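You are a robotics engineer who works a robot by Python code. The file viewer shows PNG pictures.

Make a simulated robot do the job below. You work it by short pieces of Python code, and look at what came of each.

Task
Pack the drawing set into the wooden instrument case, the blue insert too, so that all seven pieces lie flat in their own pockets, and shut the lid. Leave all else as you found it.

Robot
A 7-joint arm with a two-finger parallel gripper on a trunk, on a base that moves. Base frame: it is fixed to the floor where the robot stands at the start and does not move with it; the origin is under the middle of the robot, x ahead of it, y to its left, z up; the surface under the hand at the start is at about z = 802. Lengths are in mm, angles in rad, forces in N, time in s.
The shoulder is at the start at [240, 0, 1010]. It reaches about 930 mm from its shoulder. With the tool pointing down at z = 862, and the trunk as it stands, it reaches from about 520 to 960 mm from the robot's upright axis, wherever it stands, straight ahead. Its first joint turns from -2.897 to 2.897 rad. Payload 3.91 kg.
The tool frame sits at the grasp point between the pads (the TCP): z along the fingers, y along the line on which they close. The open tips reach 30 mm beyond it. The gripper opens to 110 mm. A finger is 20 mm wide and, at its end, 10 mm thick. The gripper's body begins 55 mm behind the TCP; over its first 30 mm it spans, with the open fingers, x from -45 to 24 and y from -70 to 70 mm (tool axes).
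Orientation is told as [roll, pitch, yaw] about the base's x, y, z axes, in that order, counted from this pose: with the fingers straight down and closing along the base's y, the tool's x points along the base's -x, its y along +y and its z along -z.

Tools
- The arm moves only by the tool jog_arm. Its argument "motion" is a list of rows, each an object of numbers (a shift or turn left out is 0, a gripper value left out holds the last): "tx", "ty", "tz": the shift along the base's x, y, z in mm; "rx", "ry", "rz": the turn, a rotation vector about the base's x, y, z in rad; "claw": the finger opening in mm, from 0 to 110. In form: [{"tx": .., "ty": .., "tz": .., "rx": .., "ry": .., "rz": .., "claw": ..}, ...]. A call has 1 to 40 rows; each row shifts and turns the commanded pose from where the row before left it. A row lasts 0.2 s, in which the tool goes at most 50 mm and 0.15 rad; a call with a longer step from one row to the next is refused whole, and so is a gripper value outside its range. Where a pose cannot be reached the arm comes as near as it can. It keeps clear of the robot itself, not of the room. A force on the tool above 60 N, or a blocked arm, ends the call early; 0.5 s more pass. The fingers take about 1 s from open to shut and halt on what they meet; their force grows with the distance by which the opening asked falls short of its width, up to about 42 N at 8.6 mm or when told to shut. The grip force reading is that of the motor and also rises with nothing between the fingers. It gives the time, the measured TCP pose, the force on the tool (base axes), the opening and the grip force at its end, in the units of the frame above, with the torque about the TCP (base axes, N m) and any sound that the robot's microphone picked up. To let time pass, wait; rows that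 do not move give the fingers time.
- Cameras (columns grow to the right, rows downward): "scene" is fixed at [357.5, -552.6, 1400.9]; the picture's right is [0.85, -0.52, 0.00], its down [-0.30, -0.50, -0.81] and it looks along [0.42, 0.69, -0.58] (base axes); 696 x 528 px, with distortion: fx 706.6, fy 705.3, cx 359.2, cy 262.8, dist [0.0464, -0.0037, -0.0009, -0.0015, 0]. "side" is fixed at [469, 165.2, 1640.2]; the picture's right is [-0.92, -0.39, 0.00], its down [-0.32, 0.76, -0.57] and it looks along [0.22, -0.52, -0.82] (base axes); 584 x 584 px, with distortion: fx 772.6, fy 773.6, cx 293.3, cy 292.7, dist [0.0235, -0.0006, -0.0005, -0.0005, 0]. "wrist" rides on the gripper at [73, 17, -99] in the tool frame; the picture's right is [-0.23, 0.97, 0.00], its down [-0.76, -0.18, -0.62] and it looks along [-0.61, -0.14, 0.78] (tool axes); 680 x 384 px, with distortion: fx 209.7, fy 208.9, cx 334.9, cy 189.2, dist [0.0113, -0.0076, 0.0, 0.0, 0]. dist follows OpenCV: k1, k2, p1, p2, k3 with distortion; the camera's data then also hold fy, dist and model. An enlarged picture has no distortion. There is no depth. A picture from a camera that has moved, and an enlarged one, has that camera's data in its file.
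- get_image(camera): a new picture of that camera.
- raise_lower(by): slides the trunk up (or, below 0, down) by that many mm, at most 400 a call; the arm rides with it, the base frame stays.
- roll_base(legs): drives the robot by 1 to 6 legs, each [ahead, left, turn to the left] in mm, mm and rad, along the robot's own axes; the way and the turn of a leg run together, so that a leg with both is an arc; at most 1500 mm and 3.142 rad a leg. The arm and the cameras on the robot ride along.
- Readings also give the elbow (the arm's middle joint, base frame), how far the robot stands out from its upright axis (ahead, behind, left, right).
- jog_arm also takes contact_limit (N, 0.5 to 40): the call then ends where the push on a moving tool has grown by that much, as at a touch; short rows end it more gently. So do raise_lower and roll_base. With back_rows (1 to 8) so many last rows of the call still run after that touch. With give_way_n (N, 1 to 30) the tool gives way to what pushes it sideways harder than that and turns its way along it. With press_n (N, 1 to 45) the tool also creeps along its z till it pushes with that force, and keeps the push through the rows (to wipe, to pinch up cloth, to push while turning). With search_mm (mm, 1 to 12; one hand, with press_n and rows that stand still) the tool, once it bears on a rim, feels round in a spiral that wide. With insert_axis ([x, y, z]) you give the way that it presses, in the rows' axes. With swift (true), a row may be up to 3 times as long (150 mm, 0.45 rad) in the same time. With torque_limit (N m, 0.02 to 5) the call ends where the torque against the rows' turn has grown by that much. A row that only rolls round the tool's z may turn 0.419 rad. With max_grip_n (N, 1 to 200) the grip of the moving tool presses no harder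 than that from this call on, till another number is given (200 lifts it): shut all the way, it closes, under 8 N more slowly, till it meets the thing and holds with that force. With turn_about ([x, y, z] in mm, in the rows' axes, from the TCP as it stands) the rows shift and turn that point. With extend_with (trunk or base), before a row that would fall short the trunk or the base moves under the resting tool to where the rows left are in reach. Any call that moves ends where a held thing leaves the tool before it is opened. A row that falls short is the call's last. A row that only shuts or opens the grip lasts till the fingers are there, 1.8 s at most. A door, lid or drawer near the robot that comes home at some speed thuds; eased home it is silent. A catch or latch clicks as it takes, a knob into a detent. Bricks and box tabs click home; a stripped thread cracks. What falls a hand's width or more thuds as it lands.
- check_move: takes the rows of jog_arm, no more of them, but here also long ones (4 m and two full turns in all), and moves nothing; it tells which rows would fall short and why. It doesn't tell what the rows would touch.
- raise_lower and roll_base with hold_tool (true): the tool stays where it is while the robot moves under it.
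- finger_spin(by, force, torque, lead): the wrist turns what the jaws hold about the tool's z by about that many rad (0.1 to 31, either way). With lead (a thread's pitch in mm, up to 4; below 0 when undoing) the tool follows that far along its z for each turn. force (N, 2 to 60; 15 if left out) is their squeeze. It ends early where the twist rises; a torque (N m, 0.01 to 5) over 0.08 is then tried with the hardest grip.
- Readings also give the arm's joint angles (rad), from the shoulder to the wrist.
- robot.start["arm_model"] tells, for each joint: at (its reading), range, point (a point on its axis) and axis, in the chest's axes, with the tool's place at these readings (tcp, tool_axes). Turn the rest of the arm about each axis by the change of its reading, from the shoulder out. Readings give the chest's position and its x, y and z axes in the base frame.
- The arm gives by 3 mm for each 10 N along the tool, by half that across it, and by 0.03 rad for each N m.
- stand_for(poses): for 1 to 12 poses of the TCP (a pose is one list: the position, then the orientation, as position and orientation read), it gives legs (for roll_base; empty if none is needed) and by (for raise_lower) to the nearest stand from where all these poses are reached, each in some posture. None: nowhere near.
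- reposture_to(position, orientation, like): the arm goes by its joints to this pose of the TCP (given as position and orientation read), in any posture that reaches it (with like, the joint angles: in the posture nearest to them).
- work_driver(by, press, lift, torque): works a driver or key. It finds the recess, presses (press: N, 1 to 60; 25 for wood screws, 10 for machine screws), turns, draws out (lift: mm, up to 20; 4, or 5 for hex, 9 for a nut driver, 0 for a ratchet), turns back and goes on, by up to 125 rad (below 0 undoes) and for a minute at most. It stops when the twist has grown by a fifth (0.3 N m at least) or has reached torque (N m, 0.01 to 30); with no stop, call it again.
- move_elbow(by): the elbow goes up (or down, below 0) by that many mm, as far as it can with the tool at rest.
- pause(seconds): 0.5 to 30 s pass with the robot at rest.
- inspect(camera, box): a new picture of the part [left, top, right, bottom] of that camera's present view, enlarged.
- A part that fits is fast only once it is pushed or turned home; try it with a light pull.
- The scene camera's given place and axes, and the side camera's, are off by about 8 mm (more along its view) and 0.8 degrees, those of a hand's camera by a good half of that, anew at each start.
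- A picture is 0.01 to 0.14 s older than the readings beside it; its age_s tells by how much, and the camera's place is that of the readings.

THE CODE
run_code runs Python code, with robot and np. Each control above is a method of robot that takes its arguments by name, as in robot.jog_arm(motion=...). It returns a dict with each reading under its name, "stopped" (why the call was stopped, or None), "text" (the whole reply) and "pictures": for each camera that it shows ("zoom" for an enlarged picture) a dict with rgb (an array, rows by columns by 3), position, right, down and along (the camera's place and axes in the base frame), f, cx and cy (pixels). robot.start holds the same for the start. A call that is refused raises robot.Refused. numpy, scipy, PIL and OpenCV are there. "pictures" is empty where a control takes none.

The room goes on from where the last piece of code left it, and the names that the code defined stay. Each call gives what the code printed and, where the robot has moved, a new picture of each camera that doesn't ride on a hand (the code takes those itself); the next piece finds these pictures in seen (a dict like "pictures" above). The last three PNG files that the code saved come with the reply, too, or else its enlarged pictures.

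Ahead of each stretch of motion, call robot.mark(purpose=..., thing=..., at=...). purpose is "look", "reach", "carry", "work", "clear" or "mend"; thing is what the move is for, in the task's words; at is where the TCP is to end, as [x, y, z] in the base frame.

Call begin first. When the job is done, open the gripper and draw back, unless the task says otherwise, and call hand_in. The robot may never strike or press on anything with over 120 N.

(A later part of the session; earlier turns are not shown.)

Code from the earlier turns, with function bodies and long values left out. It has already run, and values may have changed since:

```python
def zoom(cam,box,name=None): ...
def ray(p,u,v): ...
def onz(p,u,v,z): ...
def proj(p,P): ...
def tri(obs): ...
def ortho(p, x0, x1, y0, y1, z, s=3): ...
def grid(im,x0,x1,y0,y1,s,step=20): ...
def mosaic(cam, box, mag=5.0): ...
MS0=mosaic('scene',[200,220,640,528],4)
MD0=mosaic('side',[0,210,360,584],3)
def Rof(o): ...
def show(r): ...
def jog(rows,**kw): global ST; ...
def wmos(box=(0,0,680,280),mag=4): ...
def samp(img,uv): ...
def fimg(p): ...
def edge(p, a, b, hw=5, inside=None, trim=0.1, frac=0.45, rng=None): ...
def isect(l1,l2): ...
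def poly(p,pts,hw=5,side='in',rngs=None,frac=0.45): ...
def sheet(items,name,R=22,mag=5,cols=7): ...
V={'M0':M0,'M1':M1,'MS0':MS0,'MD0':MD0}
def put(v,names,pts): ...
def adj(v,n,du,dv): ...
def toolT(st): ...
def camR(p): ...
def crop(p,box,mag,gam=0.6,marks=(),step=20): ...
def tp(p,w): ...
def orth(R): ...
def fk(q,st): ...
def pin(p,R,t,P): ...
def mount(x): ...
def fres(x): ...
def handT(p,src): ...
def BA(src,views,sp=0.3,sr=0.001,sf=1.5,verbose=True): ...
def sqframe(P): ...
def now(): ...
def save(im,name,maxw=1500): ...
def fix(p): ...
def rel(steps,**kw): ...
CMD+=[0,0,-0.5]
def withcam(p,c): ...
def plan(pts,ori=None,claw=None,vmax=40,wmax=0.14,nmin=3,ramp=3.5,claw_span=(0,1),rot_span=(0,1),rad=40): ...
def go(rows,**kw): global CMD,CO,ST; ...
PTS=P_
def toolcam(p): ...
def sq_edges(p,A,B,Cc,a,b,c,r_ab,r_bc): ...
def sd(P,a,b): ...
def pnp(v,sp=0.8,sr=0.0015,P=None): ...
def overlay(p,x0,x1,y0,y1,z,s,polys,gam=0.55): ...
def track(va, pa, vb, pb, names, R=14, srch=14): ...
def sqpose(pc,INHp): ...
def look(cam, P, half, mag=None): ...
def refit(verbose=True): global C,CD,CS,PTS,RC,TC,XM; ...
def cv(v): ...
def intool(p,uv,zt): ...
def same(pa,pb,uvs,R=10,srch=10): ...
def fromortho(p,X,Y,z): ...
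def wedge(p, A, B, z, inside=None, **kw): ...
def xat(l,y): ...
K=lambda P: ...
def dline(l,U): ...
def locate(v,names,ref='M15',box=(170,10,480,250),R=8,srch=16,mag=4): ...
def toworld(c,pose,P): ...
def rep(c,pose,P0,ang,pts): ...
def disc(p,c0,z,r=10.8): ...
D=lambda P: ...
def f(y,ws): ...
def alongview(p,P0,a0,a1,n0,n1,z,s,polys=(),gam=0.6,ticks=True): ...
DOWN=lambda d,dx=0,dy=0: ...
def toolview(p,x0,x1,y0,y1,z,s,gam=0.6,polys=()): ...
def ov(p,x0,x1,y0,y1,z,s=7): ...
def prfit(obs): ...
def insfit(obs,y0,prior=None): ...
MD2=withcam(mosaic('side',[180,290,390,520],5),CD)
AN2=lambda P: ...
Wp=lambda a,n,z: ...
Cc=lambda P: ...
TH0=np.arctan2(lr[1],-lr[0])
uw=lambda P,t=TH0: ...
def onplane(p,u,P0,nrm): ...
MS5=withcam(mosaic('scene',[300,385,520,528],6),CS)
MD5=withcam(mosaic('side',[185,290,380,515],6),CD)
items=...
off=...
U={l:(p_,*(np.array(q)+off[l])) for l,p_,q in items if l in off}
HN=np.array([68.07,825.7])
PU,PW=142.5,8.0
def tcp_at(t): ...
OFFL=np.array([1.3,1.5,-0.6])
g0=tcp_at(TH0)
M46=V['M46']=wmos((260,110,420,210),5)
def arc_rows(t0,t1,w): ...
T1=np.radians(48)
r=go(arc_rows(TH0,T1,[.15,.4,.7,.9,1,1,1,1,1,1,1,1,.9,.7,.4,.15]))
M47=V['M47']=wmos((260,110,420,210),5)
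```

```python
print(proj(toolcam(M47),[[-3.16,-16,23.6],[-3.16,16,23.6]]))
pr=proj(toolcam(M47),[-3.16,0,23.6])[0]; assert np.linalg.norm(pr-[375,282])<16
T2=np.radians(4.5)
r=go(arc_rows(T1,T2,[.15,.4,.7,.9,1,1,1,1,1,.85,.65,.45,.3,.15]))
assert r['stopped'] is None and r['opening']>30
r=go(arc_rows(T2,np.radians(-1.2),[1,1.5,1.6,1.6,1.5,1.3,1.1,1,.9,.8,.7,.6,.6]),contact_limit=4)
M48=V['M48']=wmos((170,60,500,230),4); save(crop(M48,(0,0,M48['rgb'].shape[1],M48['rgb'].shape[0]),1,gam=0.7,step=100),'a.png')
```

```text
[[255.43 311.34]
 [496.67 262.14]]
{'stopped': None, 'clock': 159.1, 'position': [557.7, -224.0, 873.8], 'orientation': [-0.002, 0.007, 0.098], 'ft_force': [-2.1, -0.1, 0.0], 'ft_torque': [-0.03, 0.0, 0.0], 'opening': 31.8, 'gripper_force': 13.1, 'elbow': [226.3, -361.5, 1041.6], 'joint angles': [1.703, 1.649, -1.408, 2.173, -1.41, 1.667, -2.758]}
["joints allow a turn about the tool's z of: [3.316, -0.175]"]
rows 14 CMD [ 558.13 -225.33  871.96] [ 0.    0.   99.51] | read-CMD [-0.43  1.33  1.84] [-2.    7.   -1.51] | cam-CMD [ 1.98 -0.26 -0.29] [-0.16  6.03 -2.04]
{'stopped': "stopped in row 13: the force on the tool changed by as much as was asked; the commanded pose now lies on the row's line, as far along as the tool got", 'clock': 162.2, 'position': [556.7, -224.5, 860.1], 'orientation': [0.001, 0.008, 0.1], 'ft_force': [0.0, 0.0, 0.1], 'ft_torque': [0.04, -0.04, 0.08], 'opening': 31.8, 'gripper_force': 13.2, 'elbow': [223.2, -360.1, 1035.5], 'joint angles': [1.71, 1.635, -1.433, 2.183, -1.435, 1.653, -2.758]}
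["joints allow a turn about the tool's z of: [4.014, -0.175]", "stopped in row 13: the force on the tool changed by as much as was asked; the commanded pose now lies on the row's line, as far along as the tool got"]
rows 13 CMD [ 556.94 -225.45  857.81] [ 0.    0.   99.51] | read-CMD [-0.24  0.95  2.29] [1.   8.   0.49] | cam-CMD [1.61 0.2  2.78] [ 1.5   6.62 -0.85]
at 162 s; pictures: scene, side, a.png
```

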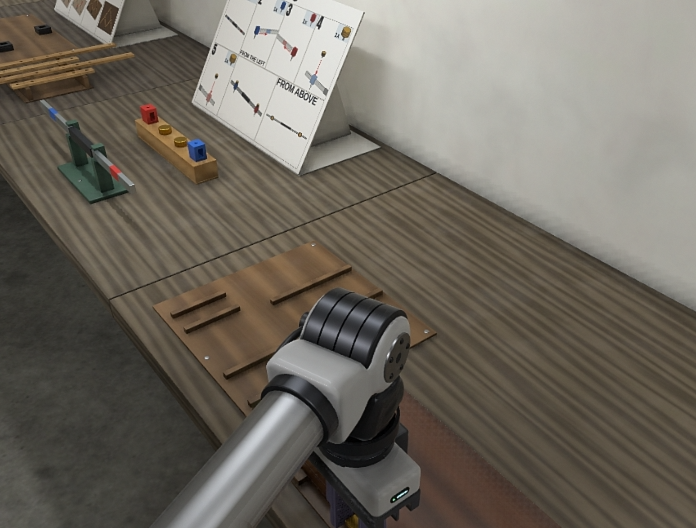

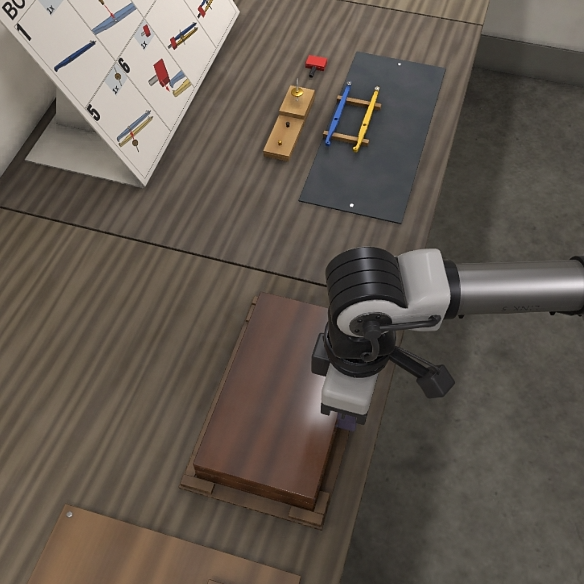

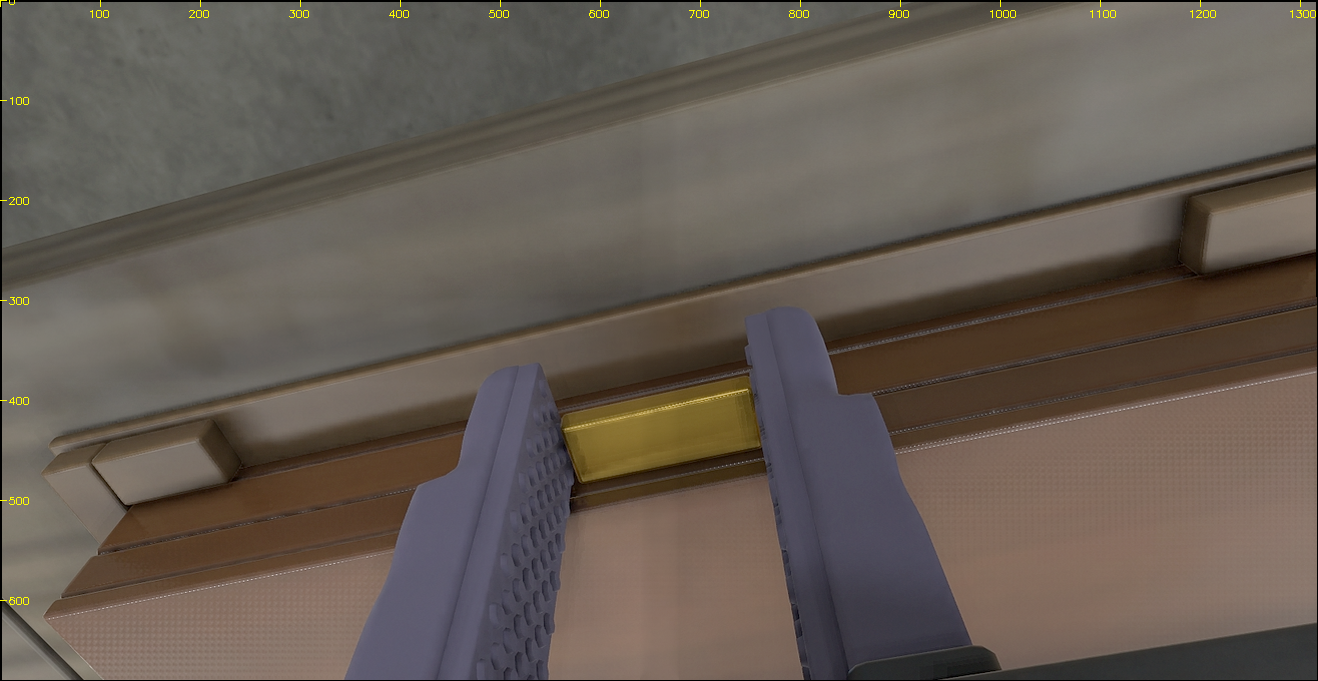

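```python
CMD[2]=860.2
robot.mark(purpose='clear',thing='lid',at=[545,-226,985])
r=go([dict(claw=48),dict(tz=0)])
rows=plan([CMD+[-6,0,40],[545,-226,985]],claw=90,claw_span=(0.3,1),vmax=30,ramp=3)
r=go(rows)
M49=V['M49']=wmos((120,0,560,230),3); save(crop(M49,(0,0,M49['rgb'].shape[1],M49['rgb'].shape[0]),1,gam=0.7,step=100),'a.png')
zs=look('side',[625,-120,828],80); save(crop(zs,(0,0,584,584),1.5,gam=0.6,step=50),'b.png')
# where the lid's top corners should be if it is shut
c=fix(M49); print(proj(zs,[Wp(118,-66.8,841),Wp(118,68.6,841)]))
```

```text
{'stopped': None, 'clock': 162.9, 'position': [556.7, -224.5, 860.0], 'orientation': [0.001, 0.008, 0.1], 'ft_force': [-1.3, -0.6, 0.2], 'ft_torque': [-0.04, 0.01, -0.02], 'opening': 47.7, 'gripper_force': 0.0, 'elbow': [223.2, -360.1, 1035.5], 'joint angles': [1.71, 1.635, -1.433, 2.183, -1.435, 1.653, -2.758]}
['mean force: [-0.21, 0.03, 0.07]', "joints allow a turn about the tool's z of: [4.014, -0.175]"]
rows 2 CMD [ 556.94 -225.45  860.2 ] [ 0.    0.   99.51] | read-CMD [-0.24  0.95 -0.2 ] [1.   8.   0.49] | cam-CMD [1.61 0.3  0.39] [ 1.51  6.68 -0.85]
{'stopped': None, 'clock': 164.8, 'position': [546.8, -227.4, 986.0], 'orientation': [-0.001, 0.004, 0.1], 'ft_force': [0.2, 0.6, -0.4], 'ft_torque': [-0.03, 0.01, -0.01], 'opening': 90.6, 'gripper_force': 0.0, 'elbow': [220.6, -348.8, 1093.4], 'joint angles': [1.716, 1.778, -1.164, 2.086, -1.18, 1.81, -2.782]}
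["joints allow a turn about the tool's z of: [1.047, -0.175]"]
rows 8 CMD [ 545. -226.  985.] [ 0.    0.   99.51] | read-CMD [ 1.8 -1.4  1. ] [-1.    4.    0.49] | cam-CMD [ 2.72 -0.87  1.01] [-1.09  4.22 -0.66]
[[480.07 405.41]
 [ 41.51 276.78]]
at 165 s; pictures: scene, side, a.png, b.png
```

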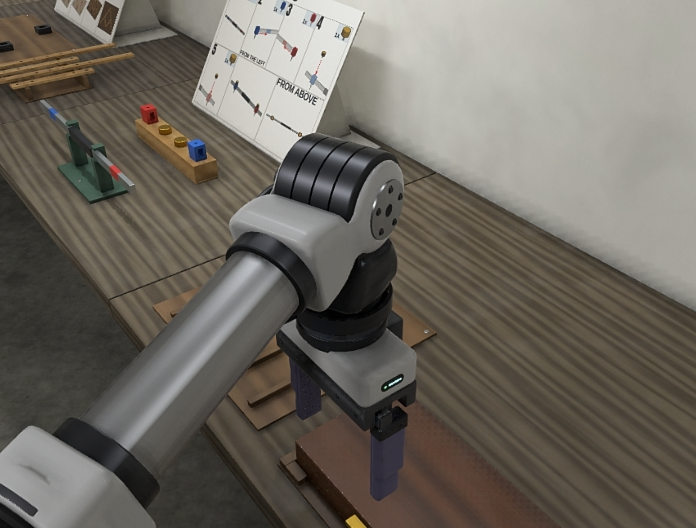

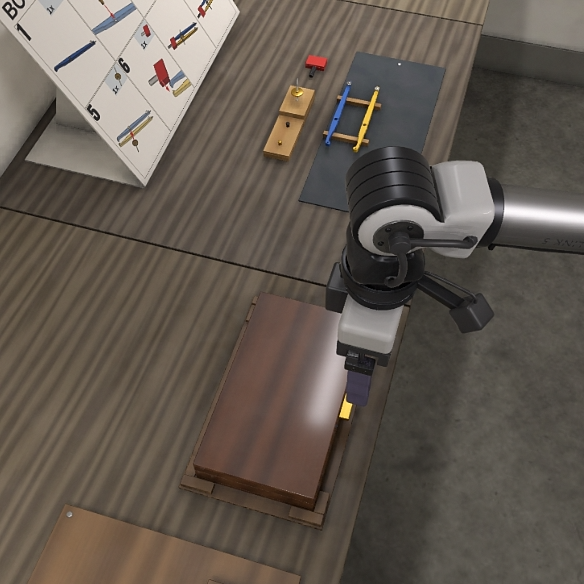

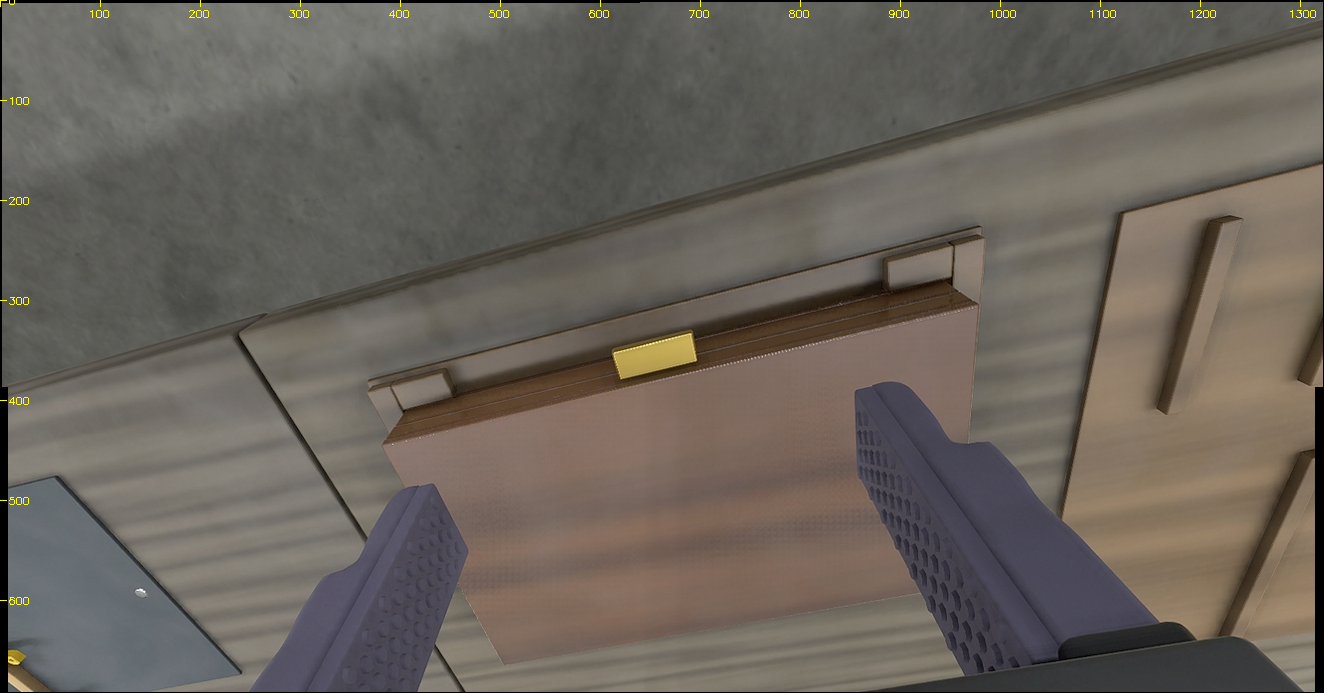

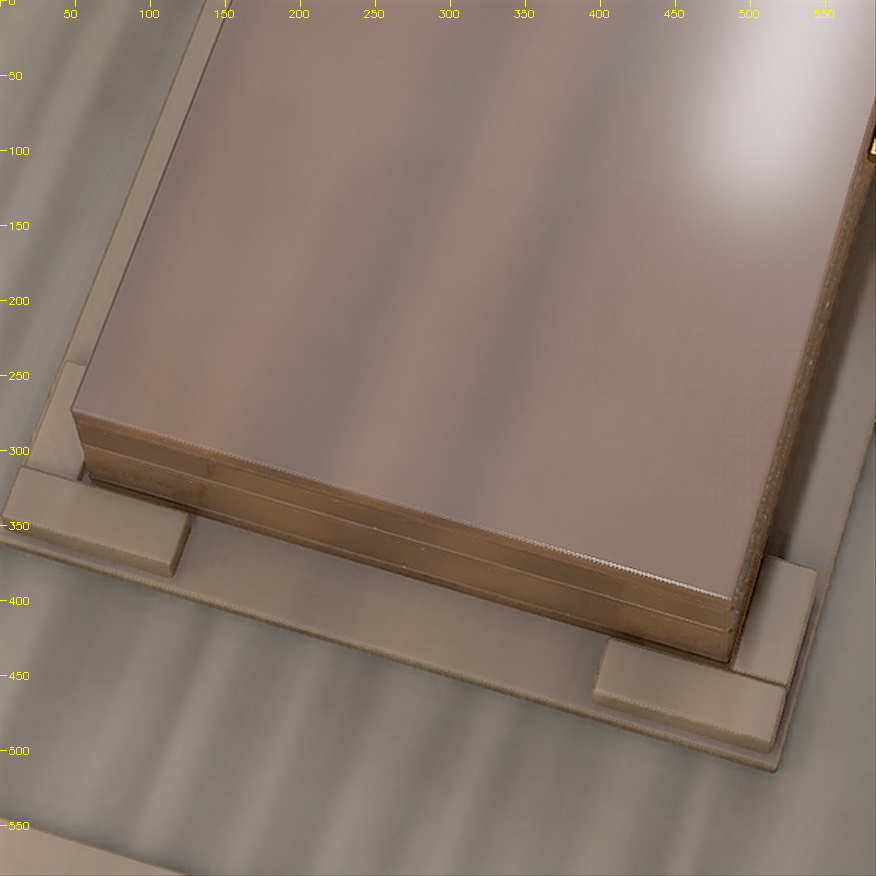

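Request:
hand_in()

```text
Handed in.
```

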